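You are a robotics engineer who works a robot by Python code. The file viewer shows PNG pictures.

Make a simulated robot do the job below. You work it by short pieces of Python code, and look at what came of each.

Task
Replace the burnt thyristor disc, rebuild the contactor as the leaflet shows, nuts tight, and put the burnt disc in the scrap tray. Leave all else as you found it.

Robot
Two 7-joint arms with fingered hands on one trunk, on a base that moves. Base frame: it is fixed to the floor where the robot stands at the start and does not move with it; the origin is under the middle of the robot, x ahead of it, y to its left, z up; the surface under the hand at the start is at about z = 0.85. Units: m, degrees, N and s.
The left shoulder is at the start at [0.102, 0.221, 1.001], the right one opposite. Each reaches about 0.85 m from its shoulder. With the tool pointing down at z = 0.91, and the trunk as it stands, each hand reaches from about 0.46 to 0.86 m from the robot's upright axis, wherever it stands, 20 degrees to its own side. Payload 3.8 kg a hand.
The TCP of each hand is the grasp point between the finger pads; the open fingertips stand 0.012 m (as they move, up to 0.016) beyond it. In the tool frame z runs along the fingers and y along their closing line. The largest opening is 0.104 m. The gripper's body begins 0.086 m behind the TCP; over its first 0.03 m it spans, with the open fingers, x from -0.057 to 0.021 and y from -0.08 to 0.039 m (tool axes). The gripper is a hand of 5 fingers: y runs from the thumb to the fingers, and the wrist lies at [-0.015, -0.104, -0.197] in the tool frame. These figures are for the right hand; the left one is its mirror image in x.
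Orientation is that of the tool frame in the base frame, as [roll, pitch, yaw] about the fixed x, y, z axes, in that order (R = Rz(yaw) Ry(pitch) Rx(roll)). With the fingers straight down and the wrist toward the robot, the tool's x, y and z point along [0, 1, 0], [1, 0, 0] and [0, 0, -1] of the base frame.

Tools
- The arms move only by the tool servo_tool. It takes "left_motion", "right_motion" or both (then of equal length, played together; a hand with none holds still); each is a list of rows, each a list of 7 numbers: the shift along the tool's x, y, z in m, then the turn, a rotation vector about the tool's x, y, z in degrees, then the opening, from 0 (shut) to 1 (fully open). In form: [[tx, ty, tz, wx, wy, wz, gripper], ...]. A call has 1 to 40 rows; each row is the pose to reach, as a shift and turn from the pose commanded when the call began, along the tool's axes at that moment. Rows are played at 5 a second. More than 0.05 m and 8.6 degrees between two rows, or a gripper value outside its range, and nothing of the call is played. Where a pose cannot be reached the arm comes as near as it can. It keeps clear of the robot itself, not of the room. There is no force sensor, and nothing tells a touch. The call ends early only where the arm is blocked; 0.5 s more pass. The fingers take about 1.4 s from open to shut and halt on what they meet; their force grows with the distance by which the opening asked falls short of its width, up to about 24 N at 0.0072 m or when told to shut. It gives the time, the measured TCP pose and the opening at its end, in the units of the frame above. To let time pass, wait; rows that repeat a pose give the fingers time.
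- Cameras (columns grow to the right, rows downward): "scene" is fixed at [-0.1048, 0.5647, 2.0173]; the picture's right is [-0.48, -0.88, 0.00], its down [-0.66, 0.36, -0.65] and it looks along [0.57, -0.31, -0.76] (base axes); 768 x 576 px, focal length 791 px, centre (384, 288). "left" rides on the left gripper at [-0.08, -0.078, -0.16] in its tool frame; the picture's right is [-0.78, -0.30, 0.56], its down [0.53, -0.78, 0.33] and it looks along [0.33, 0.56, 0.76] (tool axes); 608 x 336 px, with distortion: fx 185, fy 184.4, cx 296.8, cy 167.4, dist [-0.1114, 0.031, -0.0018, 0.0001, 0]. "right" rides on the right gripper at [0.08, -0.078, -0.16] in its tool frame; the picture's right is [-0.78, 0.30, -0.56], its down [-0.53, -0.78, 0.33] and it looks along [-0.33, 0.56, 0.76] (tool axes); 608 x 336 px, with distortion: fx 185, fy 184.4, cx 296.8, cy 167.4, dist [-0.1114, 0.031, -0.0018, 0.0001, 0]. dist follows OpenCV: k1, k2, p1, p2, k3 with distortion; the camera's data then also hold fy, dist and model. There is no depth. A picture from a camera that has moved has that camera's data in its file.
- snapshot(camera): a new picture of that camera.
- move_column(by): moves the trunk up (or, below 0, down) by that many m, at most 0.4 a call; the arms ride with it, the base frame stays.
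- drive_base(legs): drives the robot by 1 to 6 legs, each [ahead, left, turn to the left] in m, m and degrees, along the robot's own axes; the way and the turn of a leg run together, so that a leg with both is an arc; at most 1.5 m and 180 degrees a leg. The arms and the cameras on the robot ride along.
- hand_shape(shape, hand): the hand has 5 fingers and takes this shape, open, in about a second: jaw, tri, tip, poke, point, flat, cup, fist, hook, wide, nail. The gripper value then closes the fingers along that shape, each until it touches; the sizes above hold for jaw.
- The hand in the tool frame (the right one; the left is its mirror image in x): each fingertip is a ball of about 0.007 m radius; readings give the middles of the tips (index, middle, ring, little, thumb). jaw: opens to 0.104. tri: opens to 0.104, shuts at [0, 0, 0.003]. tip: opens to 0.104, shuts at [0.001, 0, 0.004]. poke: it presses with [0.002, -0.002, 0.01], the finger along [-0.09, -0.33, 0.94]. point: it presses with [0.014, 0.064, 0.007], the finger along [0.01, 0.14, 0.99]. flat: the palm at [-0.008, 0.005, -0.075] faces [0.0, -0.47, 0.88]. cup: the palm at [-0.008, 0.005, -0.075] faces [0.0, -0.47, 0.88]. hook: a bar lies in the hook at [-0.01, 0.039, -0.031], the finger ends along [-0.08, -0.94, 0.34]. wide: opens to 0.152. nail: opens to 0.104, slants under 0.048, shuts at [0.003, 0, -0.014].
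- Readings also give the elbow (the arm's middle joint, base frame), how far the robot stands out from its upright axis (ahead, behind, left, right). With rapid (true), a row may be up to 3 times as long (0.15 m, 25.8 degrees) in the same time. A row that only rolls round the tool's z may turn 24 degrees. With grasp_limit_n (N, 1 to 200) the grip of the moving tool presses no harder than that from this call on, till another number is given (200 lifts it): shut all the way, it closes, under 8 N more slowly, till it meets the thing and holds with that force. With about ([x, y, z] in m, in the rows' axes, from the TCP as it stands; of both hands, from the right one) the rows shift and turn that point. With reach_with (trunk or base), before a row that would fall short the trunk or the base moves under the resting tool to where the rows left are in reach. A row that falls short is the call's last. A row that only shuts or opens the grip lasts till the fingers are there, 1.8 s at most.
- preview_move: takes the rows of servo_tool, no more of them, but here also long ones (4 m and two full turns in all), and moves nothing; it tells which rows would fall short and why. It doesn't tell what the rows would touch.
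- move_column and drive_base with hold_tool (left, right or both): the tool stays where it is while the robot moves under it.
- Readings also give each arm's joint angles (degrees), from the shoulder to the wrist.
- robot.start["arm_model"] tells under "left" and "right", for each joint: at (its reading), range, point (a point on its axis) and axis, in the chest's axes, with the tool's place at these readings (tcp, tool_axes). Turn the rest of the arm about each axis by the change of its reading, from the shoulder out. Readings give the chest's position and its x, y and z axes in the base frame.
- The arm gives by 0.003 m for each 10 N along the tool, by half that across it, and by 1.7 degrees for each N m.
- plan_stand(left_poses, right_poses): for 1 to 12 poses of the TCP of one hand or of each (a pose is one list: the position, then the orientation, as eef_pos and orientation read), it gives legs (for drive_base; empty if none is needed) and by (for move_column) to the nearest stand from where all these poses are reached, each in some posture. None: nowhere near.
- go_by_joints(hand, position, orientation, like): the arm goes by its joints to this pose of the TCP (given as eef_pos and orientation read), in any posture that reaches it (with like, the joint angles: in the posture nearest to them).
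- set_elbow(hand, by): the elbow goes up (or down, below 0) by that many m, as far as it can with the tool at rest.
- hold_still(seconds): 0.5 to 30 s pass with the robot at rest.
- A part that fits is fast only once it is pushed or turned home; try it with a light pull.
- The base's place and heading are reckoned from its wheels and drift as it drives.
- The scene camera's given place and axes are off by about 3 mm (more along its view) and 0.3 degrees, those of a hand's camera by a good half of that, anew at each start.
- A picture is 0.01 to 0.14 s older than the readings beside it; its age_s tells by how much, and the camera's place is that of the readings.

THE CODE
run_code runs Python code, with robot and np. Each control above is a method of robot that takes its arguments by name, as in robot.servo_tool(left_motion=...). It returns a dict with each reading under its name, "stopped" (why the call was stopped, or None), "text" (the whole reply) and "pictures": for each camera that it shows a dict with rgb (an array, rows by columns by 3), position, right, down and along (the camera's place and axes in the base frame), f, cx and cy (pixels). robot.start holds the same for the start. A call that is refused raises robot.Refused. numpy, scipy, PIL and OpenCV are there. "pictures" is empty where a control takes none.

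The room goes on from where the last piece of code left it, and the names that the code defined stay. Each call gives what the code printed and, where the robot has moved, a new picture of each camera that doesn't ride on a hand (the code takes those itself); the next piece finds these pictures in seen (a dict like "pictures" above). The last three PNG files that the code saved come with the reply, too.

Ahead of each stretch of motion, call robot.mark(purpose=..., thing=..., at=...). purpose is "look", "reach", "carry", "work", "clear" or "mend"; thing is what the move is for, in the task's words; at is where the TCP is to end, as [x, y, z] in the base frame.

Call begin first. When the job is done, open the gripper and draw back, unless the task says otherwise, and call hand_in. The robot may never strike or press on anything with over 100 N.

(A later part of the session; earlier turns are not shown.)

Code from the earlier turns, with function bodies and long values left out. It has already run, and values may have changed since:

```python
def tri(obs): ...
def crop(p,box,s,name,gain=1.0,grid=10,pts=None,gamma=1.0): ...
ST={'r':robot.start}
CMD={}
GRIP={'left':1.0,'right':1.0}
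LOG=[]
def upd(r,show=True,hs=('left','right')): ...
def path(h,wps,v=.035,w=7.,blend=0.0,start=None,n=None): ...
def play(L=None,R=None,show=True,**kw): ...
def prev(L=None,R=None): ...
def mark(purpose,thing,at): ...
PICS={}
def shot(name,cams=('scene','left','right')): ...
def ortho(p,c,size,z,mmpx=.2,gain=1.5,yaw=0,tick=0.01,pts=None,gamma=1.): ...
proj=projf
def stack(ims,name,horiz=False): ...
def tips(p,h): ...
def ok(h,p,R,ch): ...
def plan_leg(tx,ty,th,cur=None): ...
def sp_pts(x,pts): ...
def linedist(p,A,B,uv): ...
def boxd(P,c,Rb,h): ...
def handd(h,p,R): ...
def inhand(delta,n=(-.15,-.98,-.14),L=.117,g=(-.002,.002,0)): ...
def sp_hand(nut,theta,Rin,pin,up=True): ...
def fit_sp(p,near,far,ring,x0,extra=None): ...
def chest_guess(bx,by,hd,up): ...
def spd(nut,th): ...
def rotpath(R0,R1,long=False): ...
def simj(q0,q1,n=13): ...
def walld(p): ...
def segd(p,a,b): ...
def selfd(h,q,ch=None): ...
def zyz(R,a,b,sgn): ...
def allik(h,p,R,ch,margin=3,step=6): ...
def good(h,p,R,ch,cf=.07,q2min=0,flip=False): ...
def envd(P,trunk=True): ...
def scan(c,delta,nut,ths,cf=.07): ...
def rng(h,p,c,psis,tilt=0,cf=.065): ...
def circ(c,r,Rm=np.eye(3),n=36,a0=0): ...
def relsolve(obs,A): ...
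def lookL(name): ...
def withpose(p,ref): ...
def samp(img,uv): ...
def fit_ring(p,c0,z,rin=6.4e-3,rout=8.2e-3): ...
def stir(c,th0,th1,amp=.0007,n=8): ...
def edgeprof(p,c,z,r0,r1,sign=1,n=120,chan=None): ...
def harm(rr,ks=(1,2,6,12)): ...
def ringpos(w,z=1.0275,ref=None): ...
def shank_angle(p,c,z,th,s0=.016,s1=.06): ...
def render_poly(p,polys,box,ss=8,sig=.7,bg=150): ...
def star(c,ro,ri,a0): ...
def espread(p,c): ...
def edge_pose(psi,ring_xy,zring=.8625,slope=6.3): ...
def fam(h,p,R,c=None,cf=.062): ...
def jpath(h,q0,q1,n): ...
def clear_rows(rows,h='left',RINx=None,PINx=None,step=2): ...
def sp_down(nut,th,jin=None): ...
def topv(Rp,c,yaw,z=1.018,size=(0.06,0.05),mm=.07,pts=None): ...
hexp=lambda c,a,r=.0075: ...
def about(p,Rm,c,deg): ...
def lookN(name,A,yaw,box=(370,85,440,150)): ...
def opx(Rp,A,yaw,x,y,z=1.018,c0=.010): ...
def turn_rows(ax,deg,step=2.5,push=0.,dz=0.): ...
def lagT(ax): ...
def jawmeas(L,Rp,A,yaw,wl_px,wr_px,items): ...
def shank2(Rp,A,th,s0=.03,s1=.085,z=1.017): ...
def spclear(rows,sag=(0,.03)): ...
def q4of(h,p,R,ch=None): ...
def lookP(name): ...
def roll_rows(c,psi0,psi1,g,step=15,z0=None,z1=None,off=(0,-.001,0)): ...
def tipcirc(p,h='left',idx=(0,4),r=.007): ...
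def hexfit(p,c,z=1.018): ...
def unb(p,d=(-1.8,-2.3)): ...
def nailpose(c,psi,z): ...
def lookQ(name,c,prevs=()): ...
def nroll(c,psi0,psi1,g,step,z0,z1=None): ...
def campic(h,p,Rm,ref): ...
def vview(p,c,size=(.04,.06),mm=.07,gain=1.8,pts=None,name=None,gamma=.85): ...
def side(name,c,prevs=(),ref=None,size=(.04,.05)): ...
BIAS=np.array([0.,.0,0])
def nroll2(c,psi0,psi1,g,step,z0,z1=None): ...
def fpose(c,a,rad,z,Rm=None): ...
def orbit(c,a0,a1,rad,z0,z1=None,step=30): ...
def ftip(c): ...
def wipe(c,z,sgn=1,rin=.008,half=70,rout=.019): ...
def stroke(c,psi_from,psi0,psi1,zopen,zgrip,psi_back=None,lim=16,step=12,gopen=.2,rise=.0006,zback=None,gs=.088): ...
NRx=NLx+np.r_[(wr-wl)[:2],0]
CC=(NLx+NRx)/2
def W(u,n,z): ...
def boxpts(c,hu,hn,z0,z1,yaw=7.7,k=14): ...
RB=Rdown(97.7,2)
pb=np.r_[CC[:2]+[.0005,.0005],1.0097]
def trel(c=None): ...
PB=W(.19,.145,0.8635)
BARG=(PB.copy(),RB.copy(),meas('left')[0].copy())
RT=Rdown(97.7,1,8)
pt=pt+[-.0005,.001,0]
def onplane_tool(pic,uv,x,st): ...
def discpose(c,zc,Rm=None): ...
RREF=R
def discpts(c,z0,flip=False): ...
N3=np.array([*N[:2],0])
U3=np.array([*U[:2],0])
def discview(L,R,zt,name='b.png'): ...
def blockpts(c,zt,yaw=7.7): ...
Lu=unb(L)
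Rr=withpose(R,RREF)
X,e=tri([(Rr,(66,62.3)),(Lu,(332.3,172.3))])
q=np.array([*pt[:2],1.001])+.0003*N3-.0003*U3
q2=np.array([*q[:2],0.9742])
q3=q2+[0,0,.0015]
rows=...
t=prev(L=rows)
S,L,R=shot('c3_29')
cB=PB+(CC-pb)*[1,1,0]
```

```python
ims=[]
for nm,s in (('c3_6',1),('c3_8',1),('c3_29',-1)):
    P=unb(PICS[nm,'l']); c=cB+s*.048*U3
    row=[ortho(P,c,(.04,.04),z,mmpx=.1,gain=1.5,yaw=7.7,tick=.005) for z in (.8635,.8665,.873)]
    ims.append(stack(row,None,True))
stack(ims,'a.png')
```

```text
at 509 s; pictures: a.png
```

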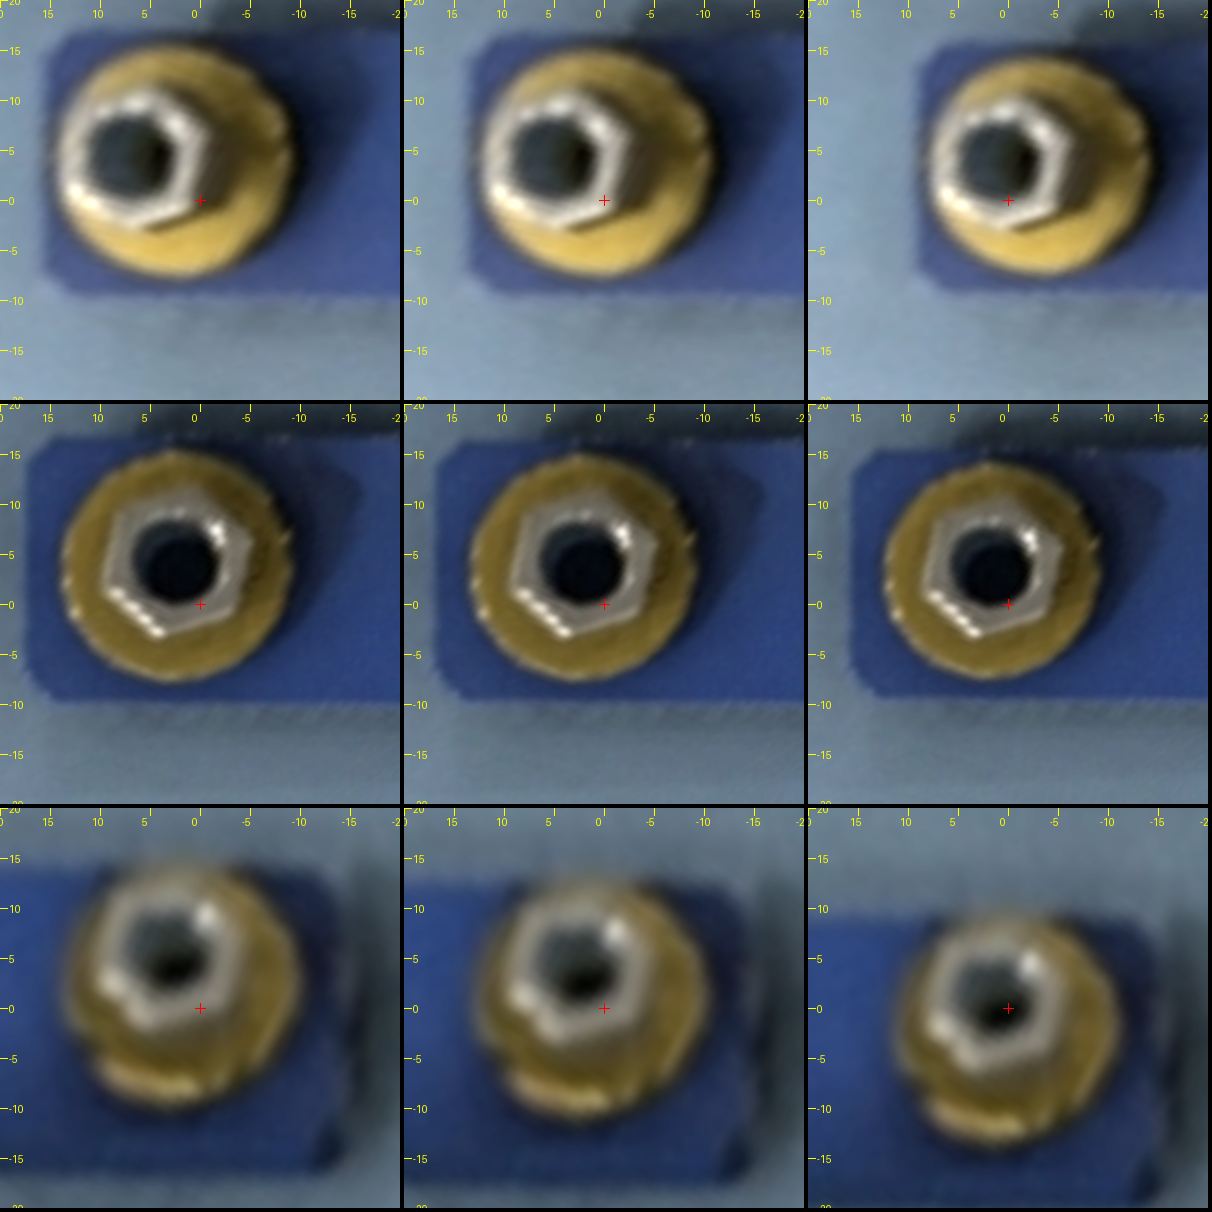

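```python
pg=PB+.0007*U3+[0,0,-.0005]
play(L=path('left',[(pg+[0,0,.008],RB,.42,.012),(pg,RB,.42,.006)],blend=.3))
S,L,R=shot('c3_30')
stack([crop(PICS['c2_66','l'],(280,140,360,225),8,None,gain=1.6),crop(L,(280,140,360,225),8,None,gain=1.6)],'a.png',True)
stack([crop(PICS['c2_68','l'],(280,140,360,225),8,None,gain=1.6),crop(PICS['c2_70','l'],(280,140,360,225),8,None,gain=1.6)],'b.png',True)
```

```text
left t=510.0 p=[0.6814 0.3069 0.8636] o=[178.1   0.   97.7] w=0.0442 q=[82, 54, -107, 80, 45, -42, 74] | err mm [0.4 0.1 0.6] deg [-0.   0.1  0. ]
at 510 s; pictures: scene, a.png, b.png
```

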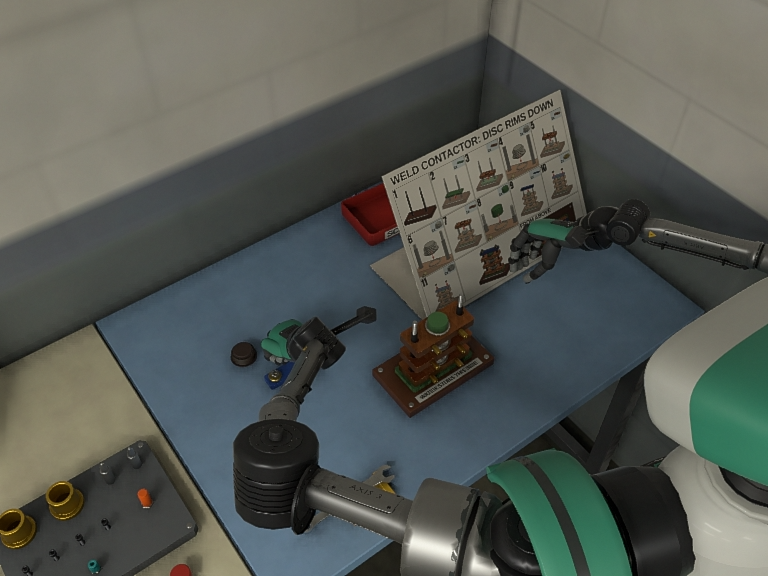

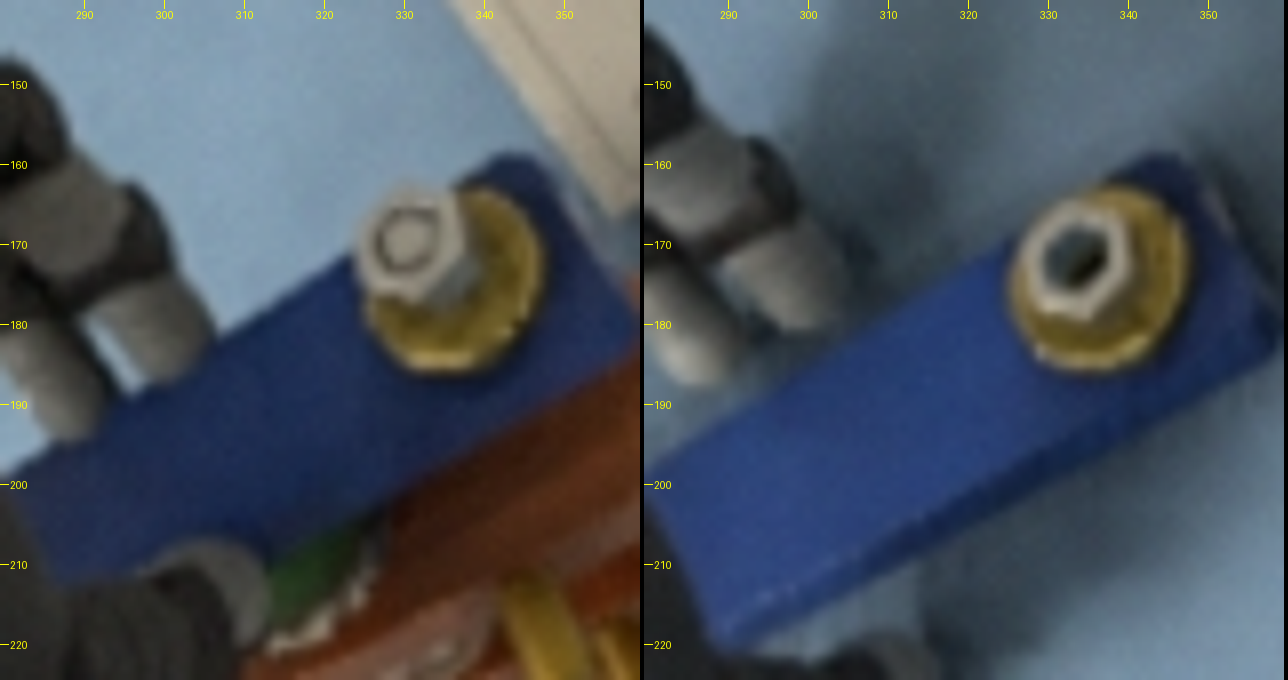

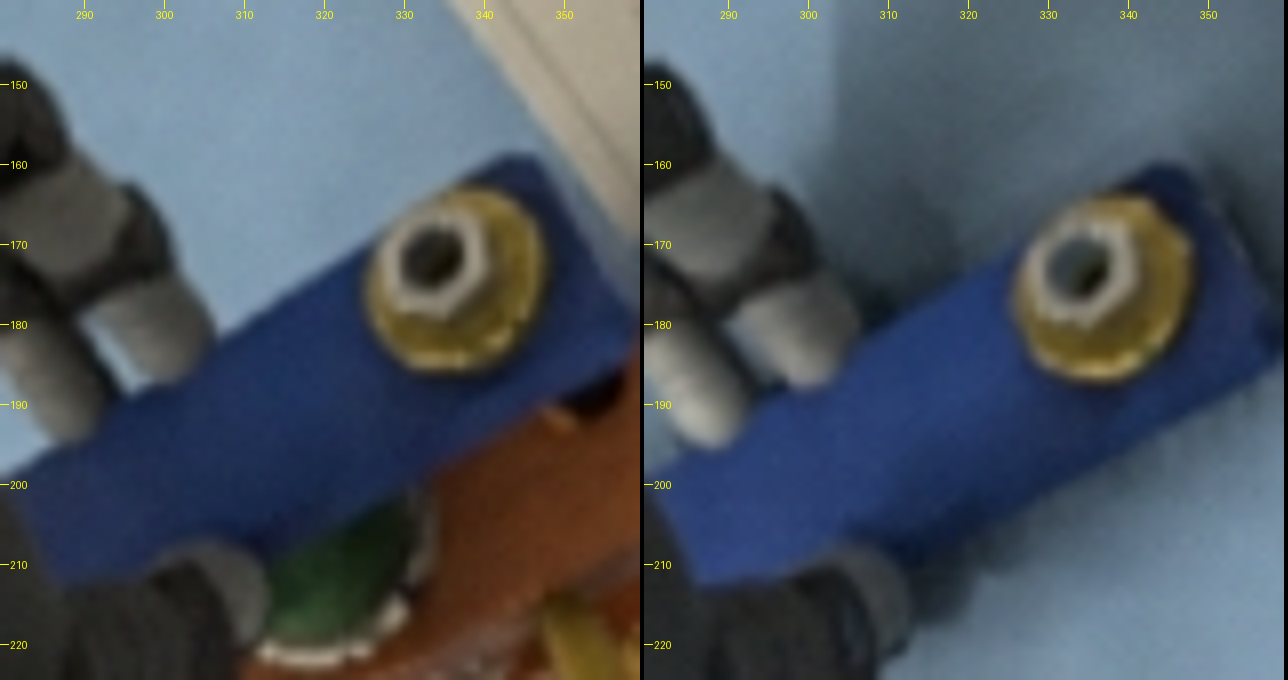

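```python
play(L=[(pg,RB,.3),(pg,RB,0.)],grasp_limit_n=20)
S,La,R=shot('c3_31'); print(np.array(ST['r']['left_fingertips']).round(4).tolist())
mark('carry','clamp bar with washers and nuts',pb)
ph=np.array([*pb[:2],1.0425])
rows=path('left',[(pg+[0,0,.025],RB,0.,.014),(pg+[-.01,-.012,.11],RB,0.),(np.array([0.635,0.235,1.052]),RB,0.),(np.array([*pb[:2],1.054]),RB,0.),(ph,RB,0.,.008)],v=.027,blend=.9)
t=prev(L=rows); print(t[:100])
play(L=rows)
S,L,R=shot('c3_32'); print(np.array(ST['r']['left_fingertips']).round(4).tolist())
stack([crop(La,(280,140,360,225),8,None,gain=1.6),crop(L,(280,140,360,225),8,None,gain=1.6)],'a.png',True)
crop(R,(0,0,160,150),7,'b.png',gain=1.6)
crop(S,(380,260,500,380),8,'c.png',gain=1.6)
```

```text
left t=511.5 p=[0.6818 0.307  0.8631] o=[178.   -0.1  97.7] w=0.0237 q=[82, 54, -107, 80, 45, -42, 74] | err mm [0.8 0.2 0.1] deg [0.1 0.  0. ]
[[-0.0084, 0.0176, 0.0038], [0.0092, 0.0193, 0.0034], [0.0247, -0.0075, -0.0622], [0.0358, -0.0087, -0.0682], [-0.0003, -0.019, 0.0018]]
every row is in reach
left fingertips at the last pose, as now bent (base frame): [[0.582, 0.092, 1.
left t=515.6 p=[0.5635 0.0985 1.0428] o=[178.    0.   97.7] w=0.0000 q=[97, 43, -98, 110, 52, -83, 91] | err mm [ 0.1 -0.4  0.3] deg [-0. -0.  0.]
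[[-0.0085, 0.0053, 0.0041], [0.0101, -0.0006, 0.0021], [0.0248, -0.0049, -0.0653], [0.0364, -0.0063, -0.0713], [-0.001, 0.003, -0.0004]]
at 516 s; pictures: scene, a.png, b.png, c.png
```

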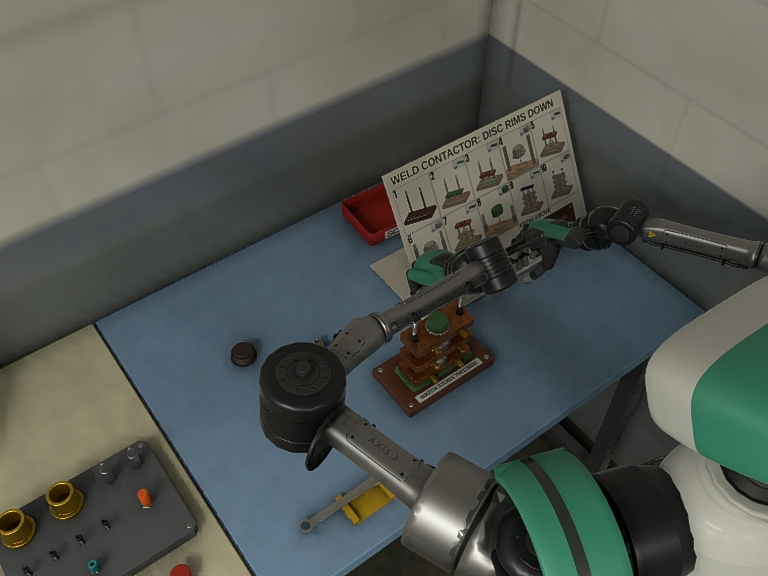

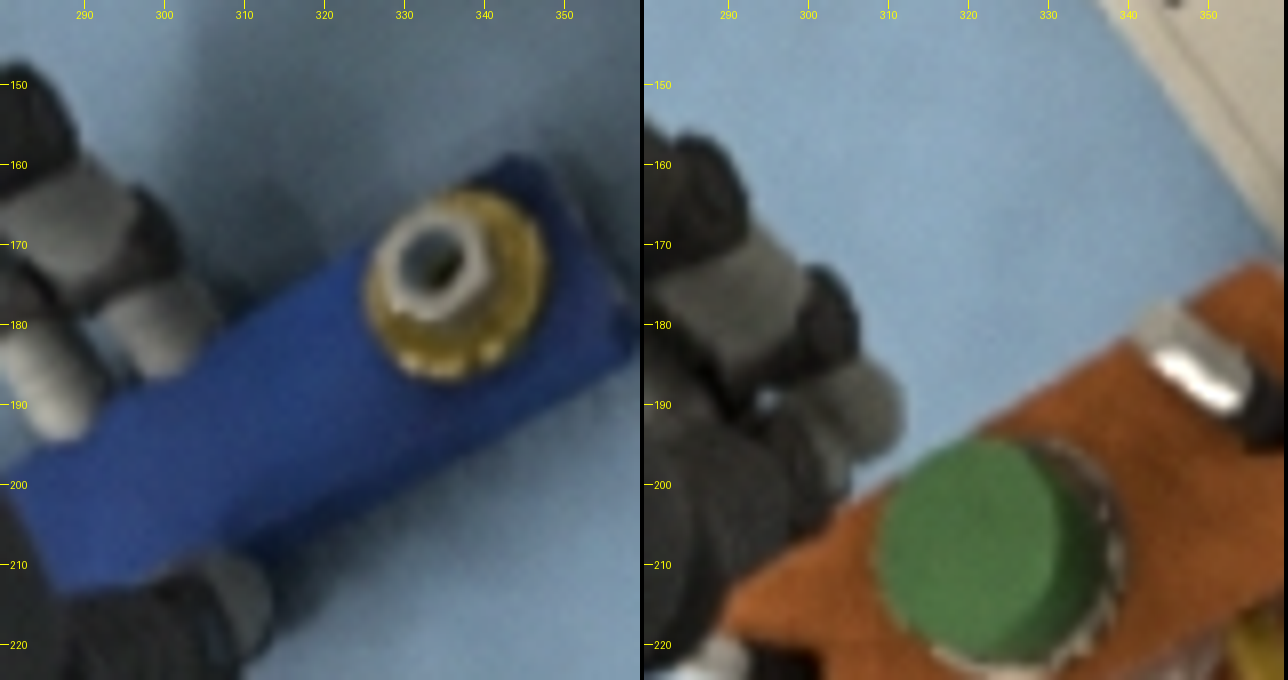

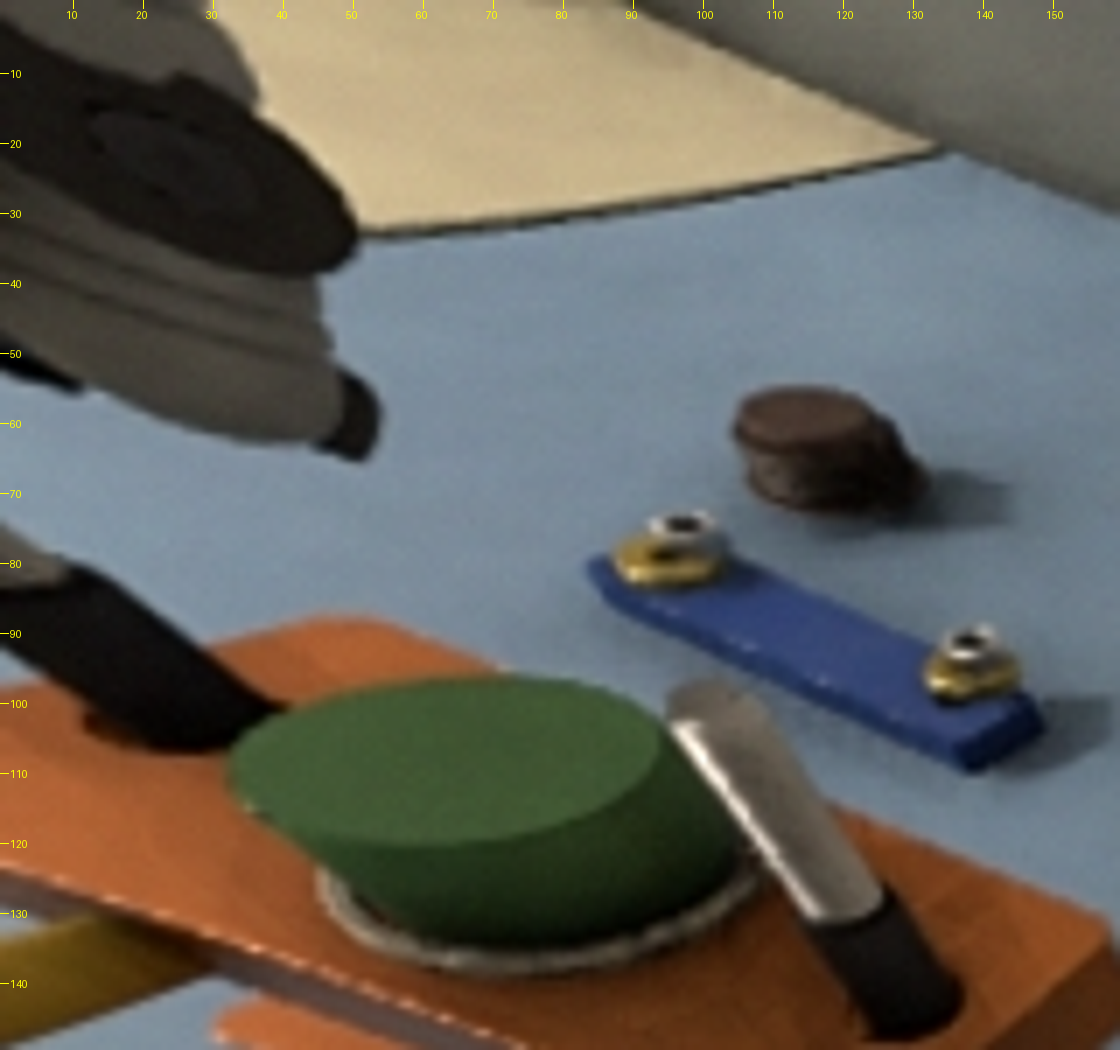

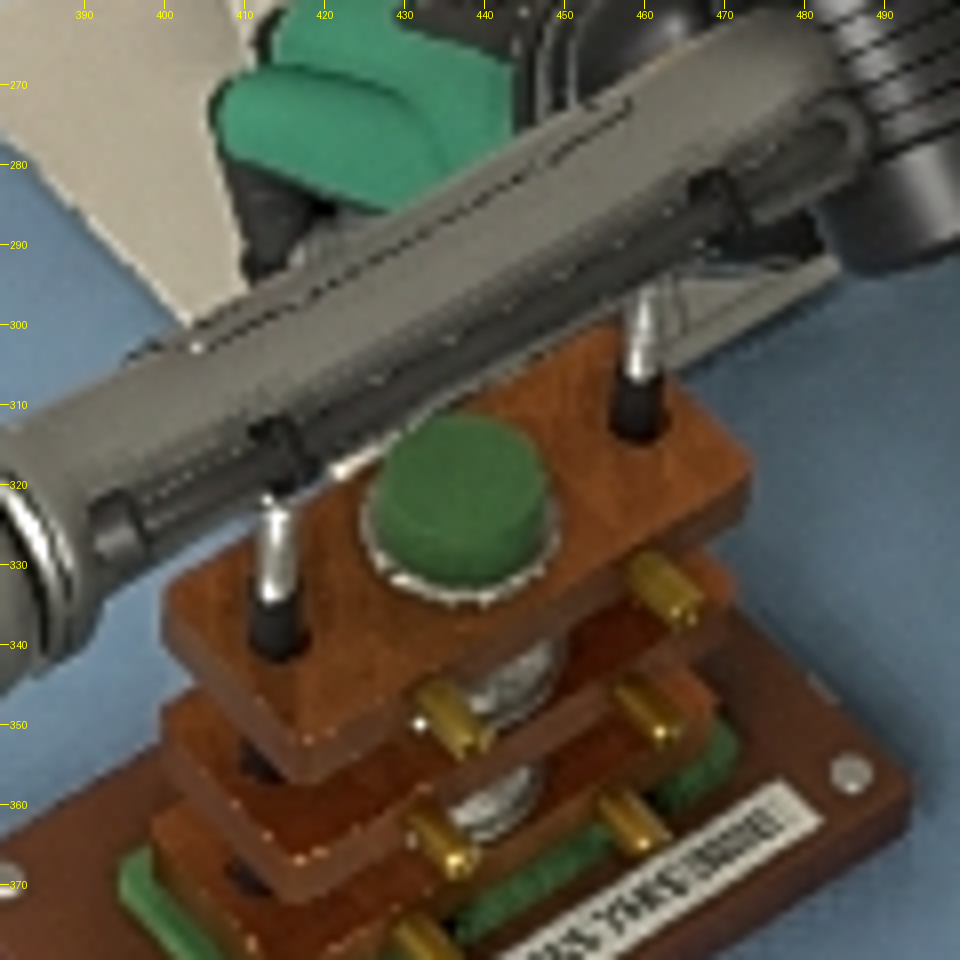

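```python
Rr=withpose(R,RREF); R0=withpose(PICS['c3_23','r'],RREF)
stack([ortho(R0,cB,(.08,.16),.866,mmpx=.16,gain=1.5,yaw=7.7),ortho(Rr,cB,(.08,.16),.866,mmpx=.16,gain=1.5,yaw=7.7)],'a.png')
stack([crop(PICS['c3_23','r'],(70,62,160,118),12,None,gain=1.5),crop(R,(70,62,160,118),12,None,gain=1.5)],'b.png')
crop(L,(0,0,608,336),2,'c.png',gain=1.3,grid=50)
print(cB)
```

```text
[0.6806 0.3056 0.8635]
at 516 s; pictures: a.png, b.png, c.png
```

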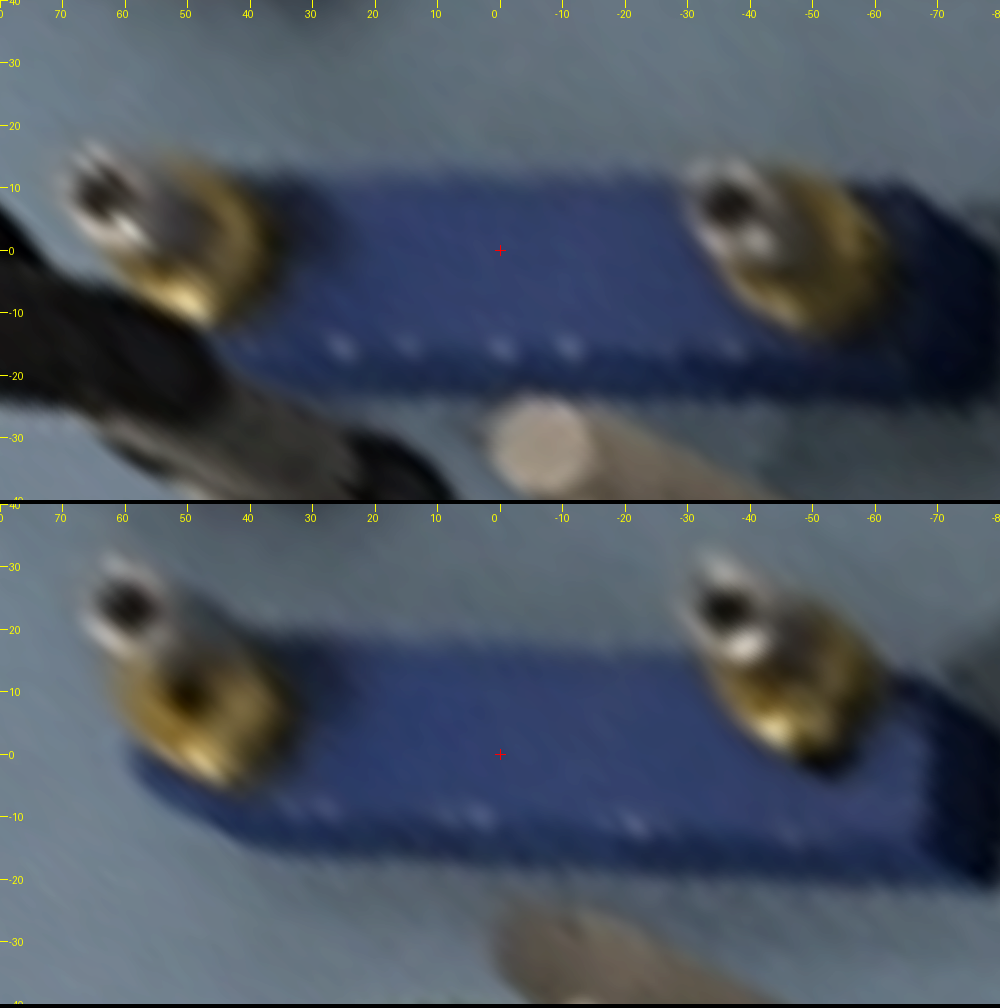

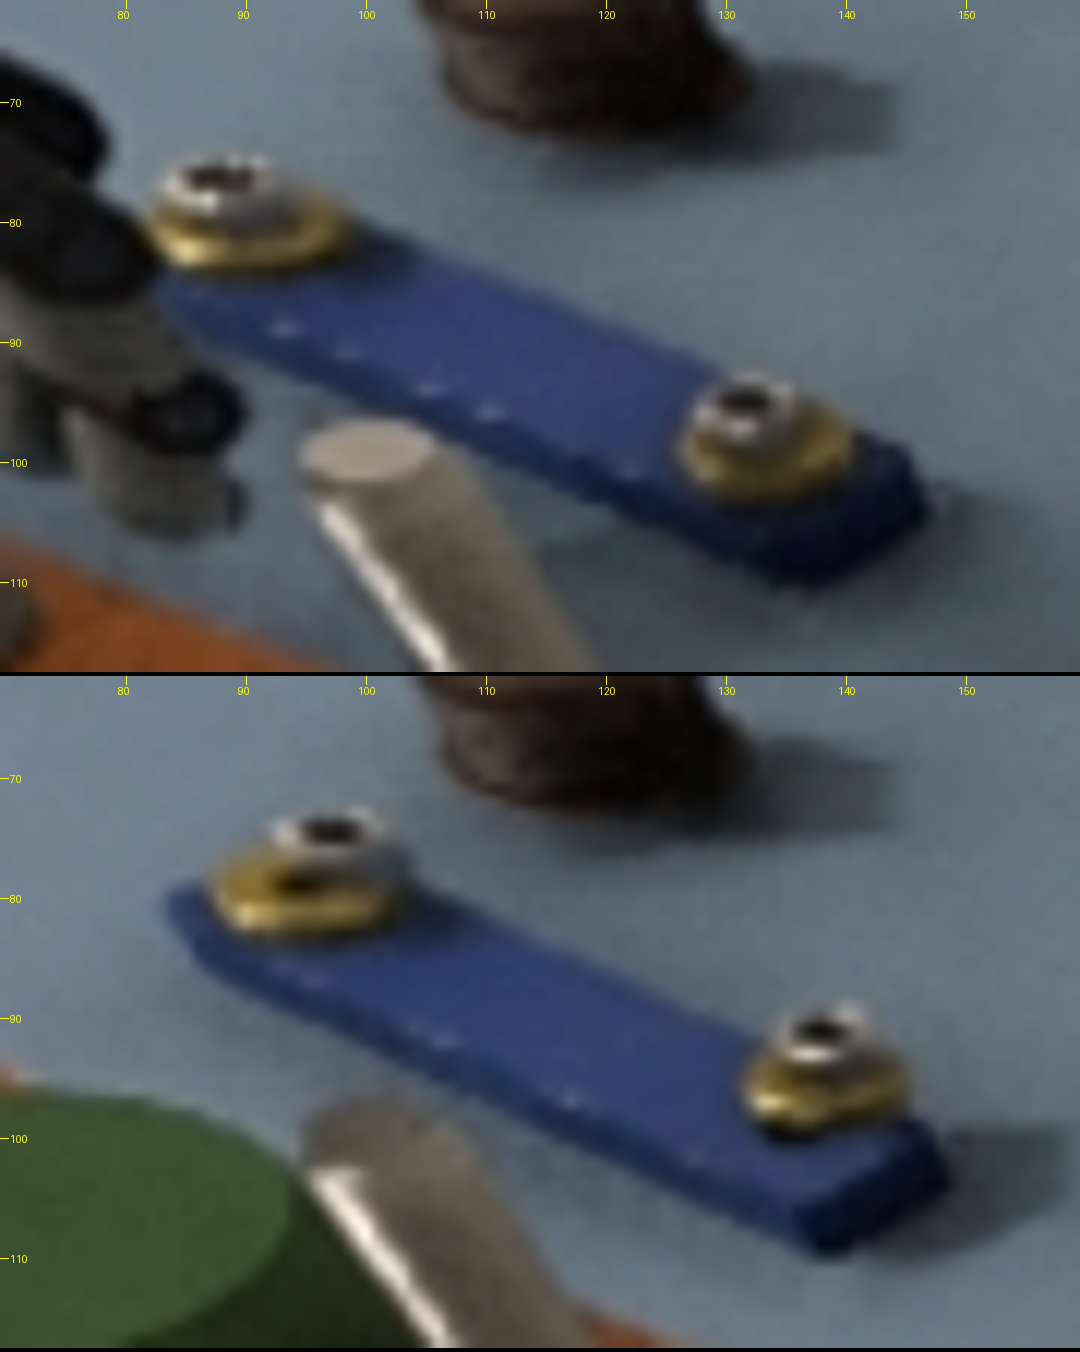

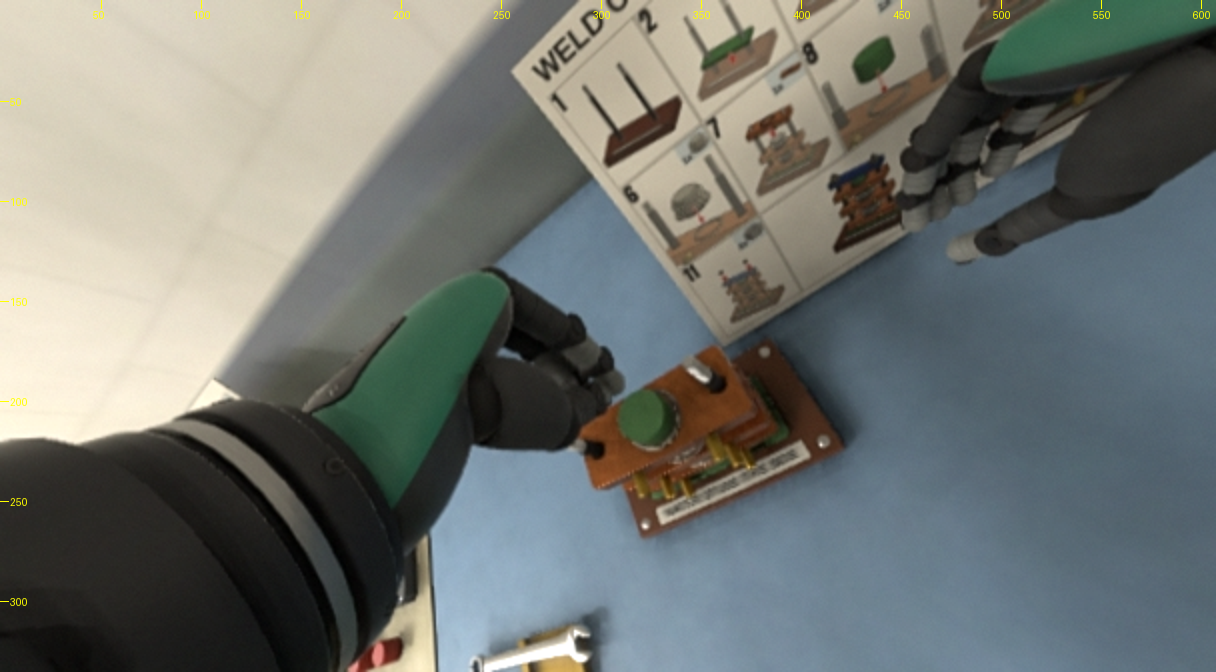

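```python
print(BIAS)
nR0=cB-.046*U3+.0165*N3; nL0=cB+.046*U3+.017*N3
pq,Rq=nailpose(nR0,97.7,.884)
mark('mend','right nut on the dropped clamp bar',pq)
upd(robot.hand_shape(shape='nail',hand='left')); GRIP['left']=1.0
p0=CMD['left'][0]
rows=path('left',[(p0+[.02,.045,.008],Rq,.8),(pq+[-.04,-.03,.12],Rq,.4),(pq+[0,0,.03],Rq,.25),(pq,Rq,.22,.015)],v=.04,blend=.6)
for x in rows: print(x[0].round(4),x[2])
t=prev(L=rows); print(t[:100])
play(L=rows)
S,L,R=shot('c3_33')
stack([ortho(unb(L),cB,(.08,.15),.866,mmpx=.11,gain=1.5,yaw=7.7)],'a.png')
crop(L,(200,100,420,300),5,'b.png',gain=1.5)
```

```text
[0. 0. 0.]
left t=516.5 p=[0.5636 0.0982 1.0424] o=[178.    0.   97.7] w=0.0923 q=[97, 42, -99, 110, 52, -83, 91] | err mm [ 0.2 -0.7 -0.1] deg [-0. -0.  0.]
right t=516.5 p=[ 0.6118 -0.1092  0.9566] o=[174.6 -22.  100. ] w=0.0161 q=[76, 36, -88, 76, -96, 33, -156] | err mm [0.5 0.9 0.4] deg [ 0.1  0.  -0. ]
[0.5707 0.1153 1.0454] 0.9271850251207937
[0.5873 0.1461 1.0463] 0.7858891772985073
[0.6086 0.1726 1.0359] 0.674478670536278
[0.631  0.1982 1.023 ] 0.5630681637740487
[0.6531 0.2233 1.0095] 0.45165765701181926
[0.6711 0.2409 0.9866] 0.37161401612718353
[0.6854 0.2518 0.9552] 0.31868772288050456
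[0.6985 0.2616 0.9248] 0.2657614296338256
[0.7037 0.2655 0.9044] 0.24043410775004592
[0.7037 0.2655 0.8908] 0.22681136925001533
[0.7037 0.2655 0.884 ] 0.22
every row is in reach
left fingertips at the last pose, as now bent (base frame): [[0.759, 0.27, 0.8
left t=519.2 p=[0.7023 0.2669 0.8854] o=[-179.8    0.    97.8] w=0.0246 q=[83, 48, -105, 74, 53, -47, 68] | err mm [-1.4  1.4  1.4] deg [-0.   0.2  0.1]
at 519 s; pictures: scene, a.png, b.png
```

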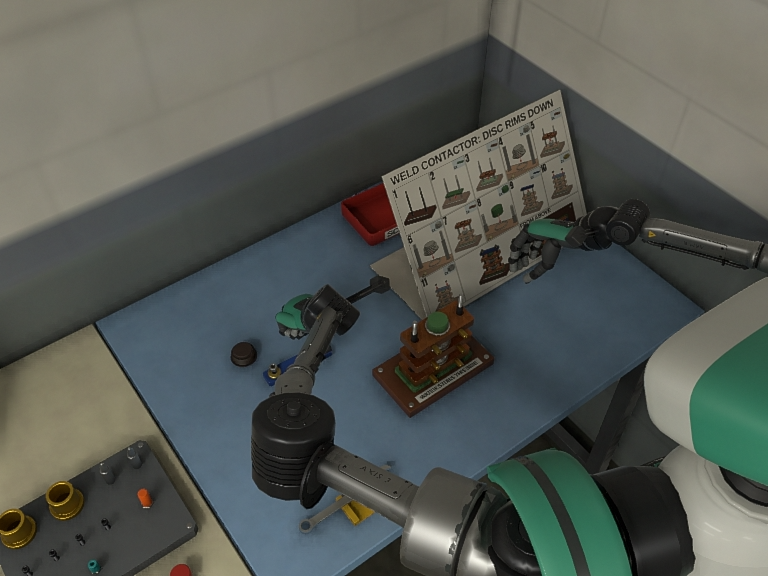

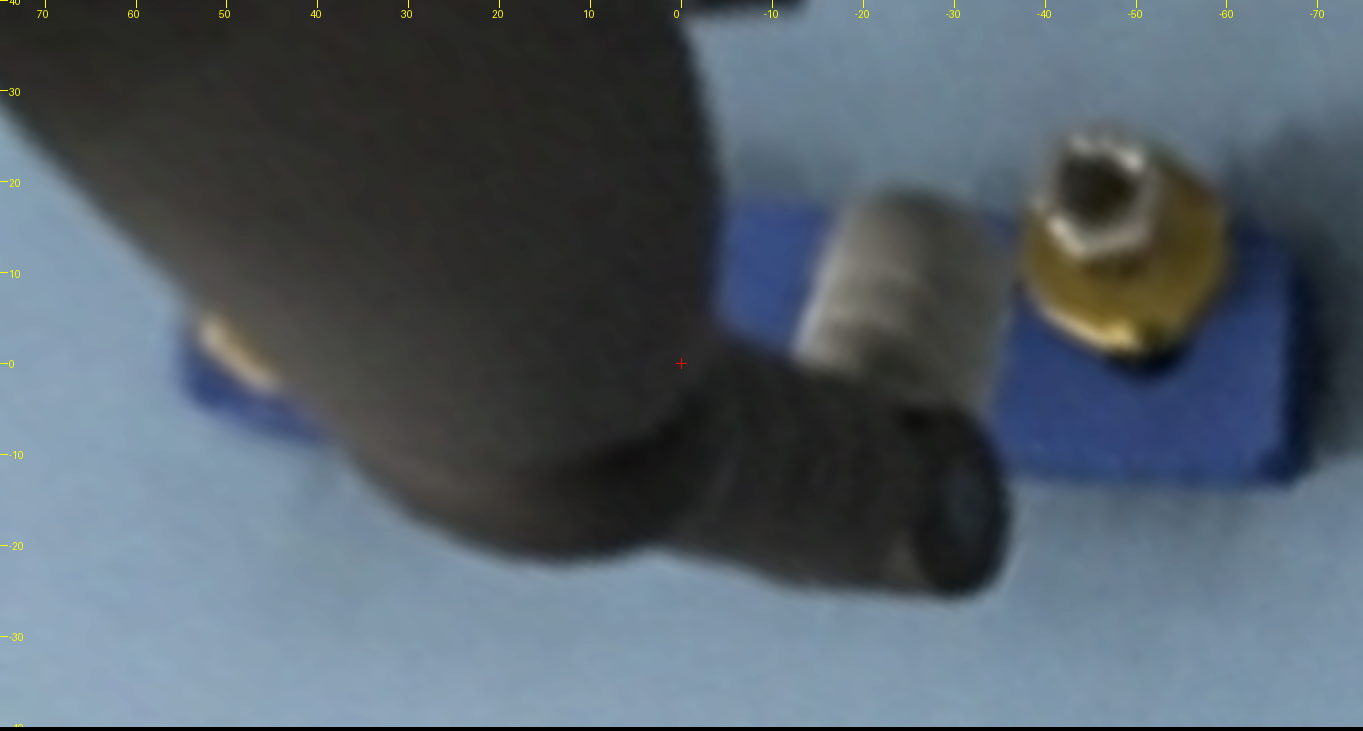

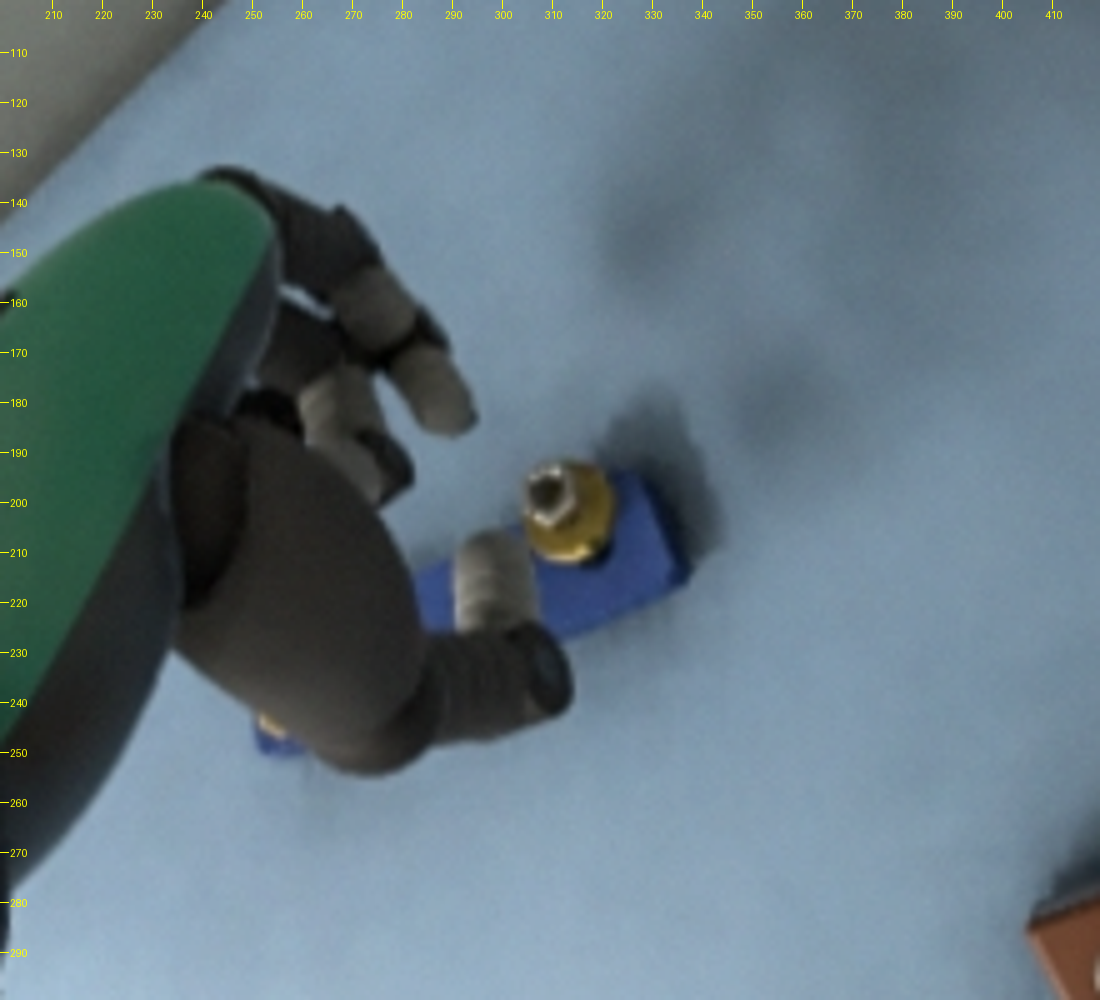

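```python
Lu=unb(L)
stack([ortho(Lu,nR0,(.04,.04),z,mmpx=.07,gain=1.6,yaw=7.7,tick=.005) for z in (.866,.8727)],'a.png',True)
print(np.array(ST['r']['left_fingertips']).round(4).tolist()); print(tips(L,'left')[[0,4]])
# earlier strokes for reference
for x in LOG:
    if 380<x['time_s']<406: print(x['time_s'],x['left_eef_pos'],x['left_orientation'],x['left_gripper_width'],np.array(x['left_fingertips'])[[0,4]].round(4).tolist())
```

```text
[[-0.0018, 0.0177, -0.0137], [0.0083, -0.0032, -0.0469], [0.0249, -0.0067, -0.0542], [0.036, -0.0086, -0.0617], [-0.0017, -0.0198, -0.015]]
[[0.7201 0.2675 0.899 ]
 [0.683  0.2625 0.9005]]
380.7 [0.5661, 0.0521, 1.0092] [179.9, -0.1, 172.3] 0.0097 [[-0.0031, 0.0114, -0.0142], [-0.0038, -0.0124, -0.0141]]
384.2 [0.5736, 0.047, 1.0082] [179.9, 0.1, -11.1] 0.021 [[-0.003, 0.0176, -0.014], [-0.0031, -0.0188, -0.0149]]
388.5 [0.5666, 0.0518, 1.008] [-179.9, -0.2, 172.3] 0.0099 [[-0.0043, 0.0112, -0.0144], [-0.0029, -0.0134, -0.0144]]
392.1 [0.5719, 0.0479, 1.0083] [179.6, 0.1, -11.2] 0.0196 [[-0.0017, 0.0169, -0.0122], [-0.0024, -0.0178, -0.0152]]
395.4 [0.5712, 0.0539, 1.0092] [-179.9, -0.2, 110.5] 0.0098 [[-0.0034, 0.0102, -0.0138], [-0.0032, -0.0144, -0.0144]]
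396.1 [0.5696, 0.0544, 1.0114] [-180.0, -0.2, 110.5] 0.0099 [[-0.0038, 0.0117, -0.013], [-0.0026, -0.0128, -0.0159]]
401.1 [0.5712, 0.0489, 1.0095] [179.7, -0.1, -11.1] 0.0197 [[-0.0022, 0.0178, -0.0125], [-0.0018, -0.0178, -0.0146]]
404.5 [0.5712, 0.054, 1.0092] [179.7, 0.1, 110.0] 0.0095 [[-0.0047, 0.0119, -0.0148], [-0.0022, -0.0146, -0.0147]]
405.2 [0.5689, 0.0538, 1.012] [-179.8, -0.1, 110.0] 0.0098 [[-0.0031, 0.0119, -0.0125], [-0.0032, -0.0142, -0.0156]]
at 519 s; pictures: a.png
```

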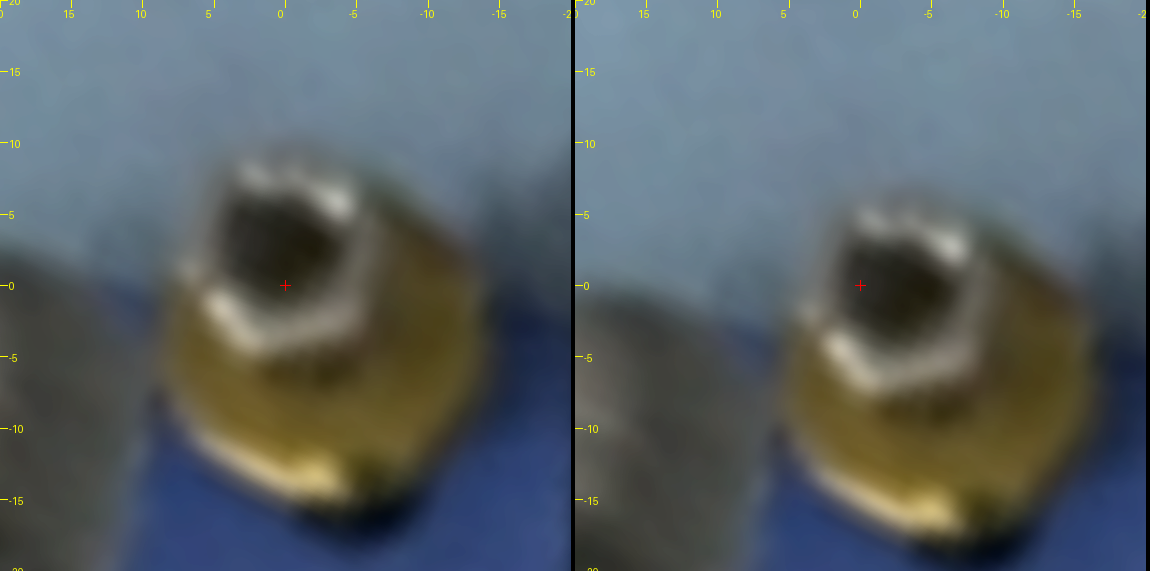

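```python
nR1=nR0-.0027*U3-.0004*N3
pq,Rq=nailpose(nR1,111.7,.862)
play(L=path('left',[(pq+[0,0,.012],Rq,.21,.006),(pq,Rq,.2,.005)],blend=.3,w=8))
S,L,R=shot('c3_34'); Lu=unb(L)
T=tips(L,'left')[[0,4]]; print(T,((T-nR1)@Rq*1e3).round(1))
stack([ortho(Lu,nR1,(.05,.05),.8731,mmpx=.07,gain=1.6,yaw=21.7,tick=.005),crop(L,(270,165,340,235),10,None,gain=1.6,pts=proj(Lu,tipcirc(L)))],'a.png',True)
crop(R,(115,70,160,110),16,'b.png',gain=1.6)
```

```text
left t=520.9 p=[0.703  0.2618 0.8609] o=[179.9  -0.1 111.7] w=0.0222 q=[80, 42, -104, 69, 47, -55, 84] | err mm [ 0.1 -1.  -1.1] deg [ 0.1 -0.1 -0. ]
[[0.7206 0.265  0.875 ]
 [0.6866 0.2533 0.8757]] [[ -1.3  18.3 -11.5]
 [  0.4 -17.6 -12.2]]
at 521 s; pictures: scene, a.png, b.png
```

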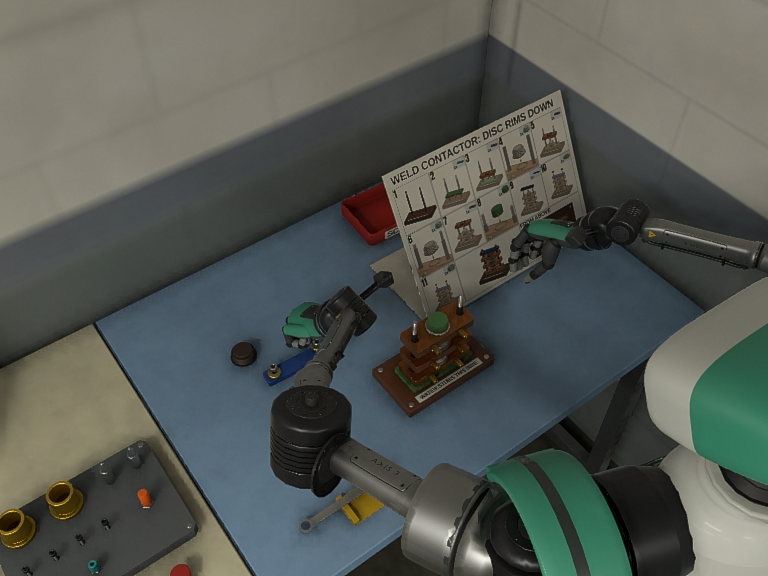

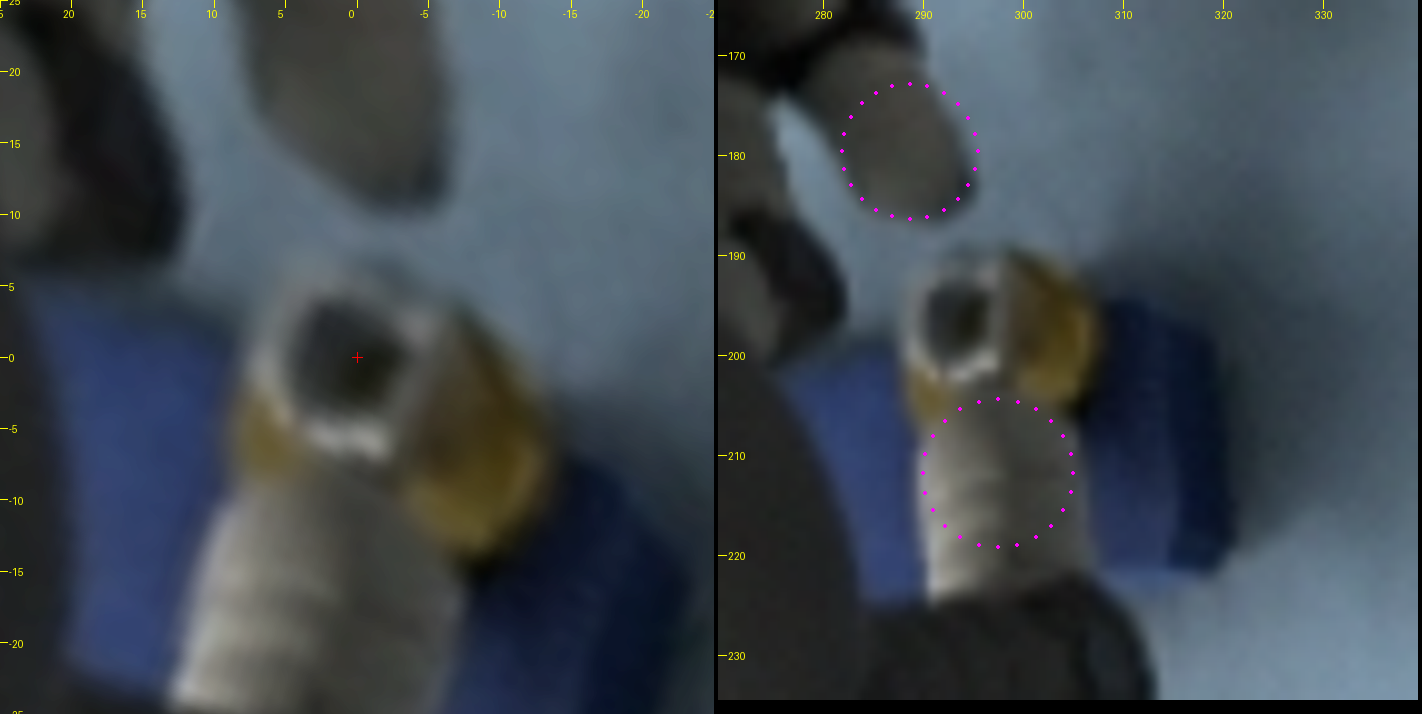

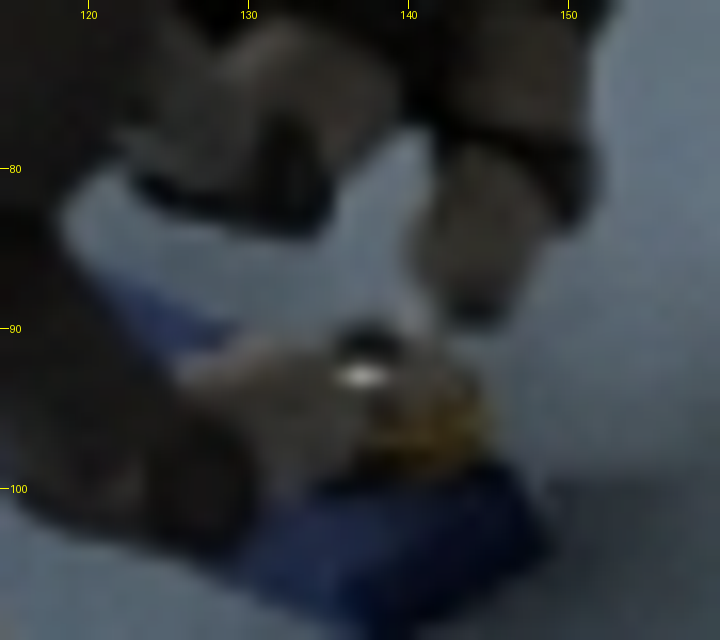

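```python
play(L=[(pq,Rq,0.)],grasp_limit_n=5)
S,La,R=shot('c3_35'); print(np.array(ST['r']['left_fingertips'])[[0,4]].round(4).tolist())
play(L=[(pq+[0,0,.008],Rq,0.),(pq+[0,0,.016],Rq,0.)])
S,L,R=shot('c3_36'); print(np.array(ST['r']['left_fingertips'])[[0,4]].round(4).tolist())
stack([crop(La,(270,165,340,235),10,None,gain=1.6),crop(L,(270,165,340,235),10,None,gain=1.6)],'a.png',True)
crop(R,(110,60,160,110),16,'b.png',gain=1.6)
```

```text
left t=522.4 p=[0.7028 0.2618 0.8614] o=[179.9  -0.1 111.7] w=0.0083 q=[80, 42, -104, 69, 47, -55, 84] | err mm [-0.1 -1.  -0.6] deg [ 0.1 -0.1 -0. ]
[[-0.0035, 0.0098, -0.0128], [-0.0031, -0.0126, -0.0151]]
left t=523.2 p=[0.7027 0.2617 0.8768] o=[179.8  -0.1 111.7] w=0.0074 q=[82, 43, -105, 72, 49, -56, 84] | err mm [-0.2 -1.1 -1.2] deg [ 0.2 -0.1 -0. ]
[[-0.0035, 0.0098, -0.0128], [-0.0026, -0.014, -0.0156]]
at 523 s; pictures: scene, a.png, b.png
```

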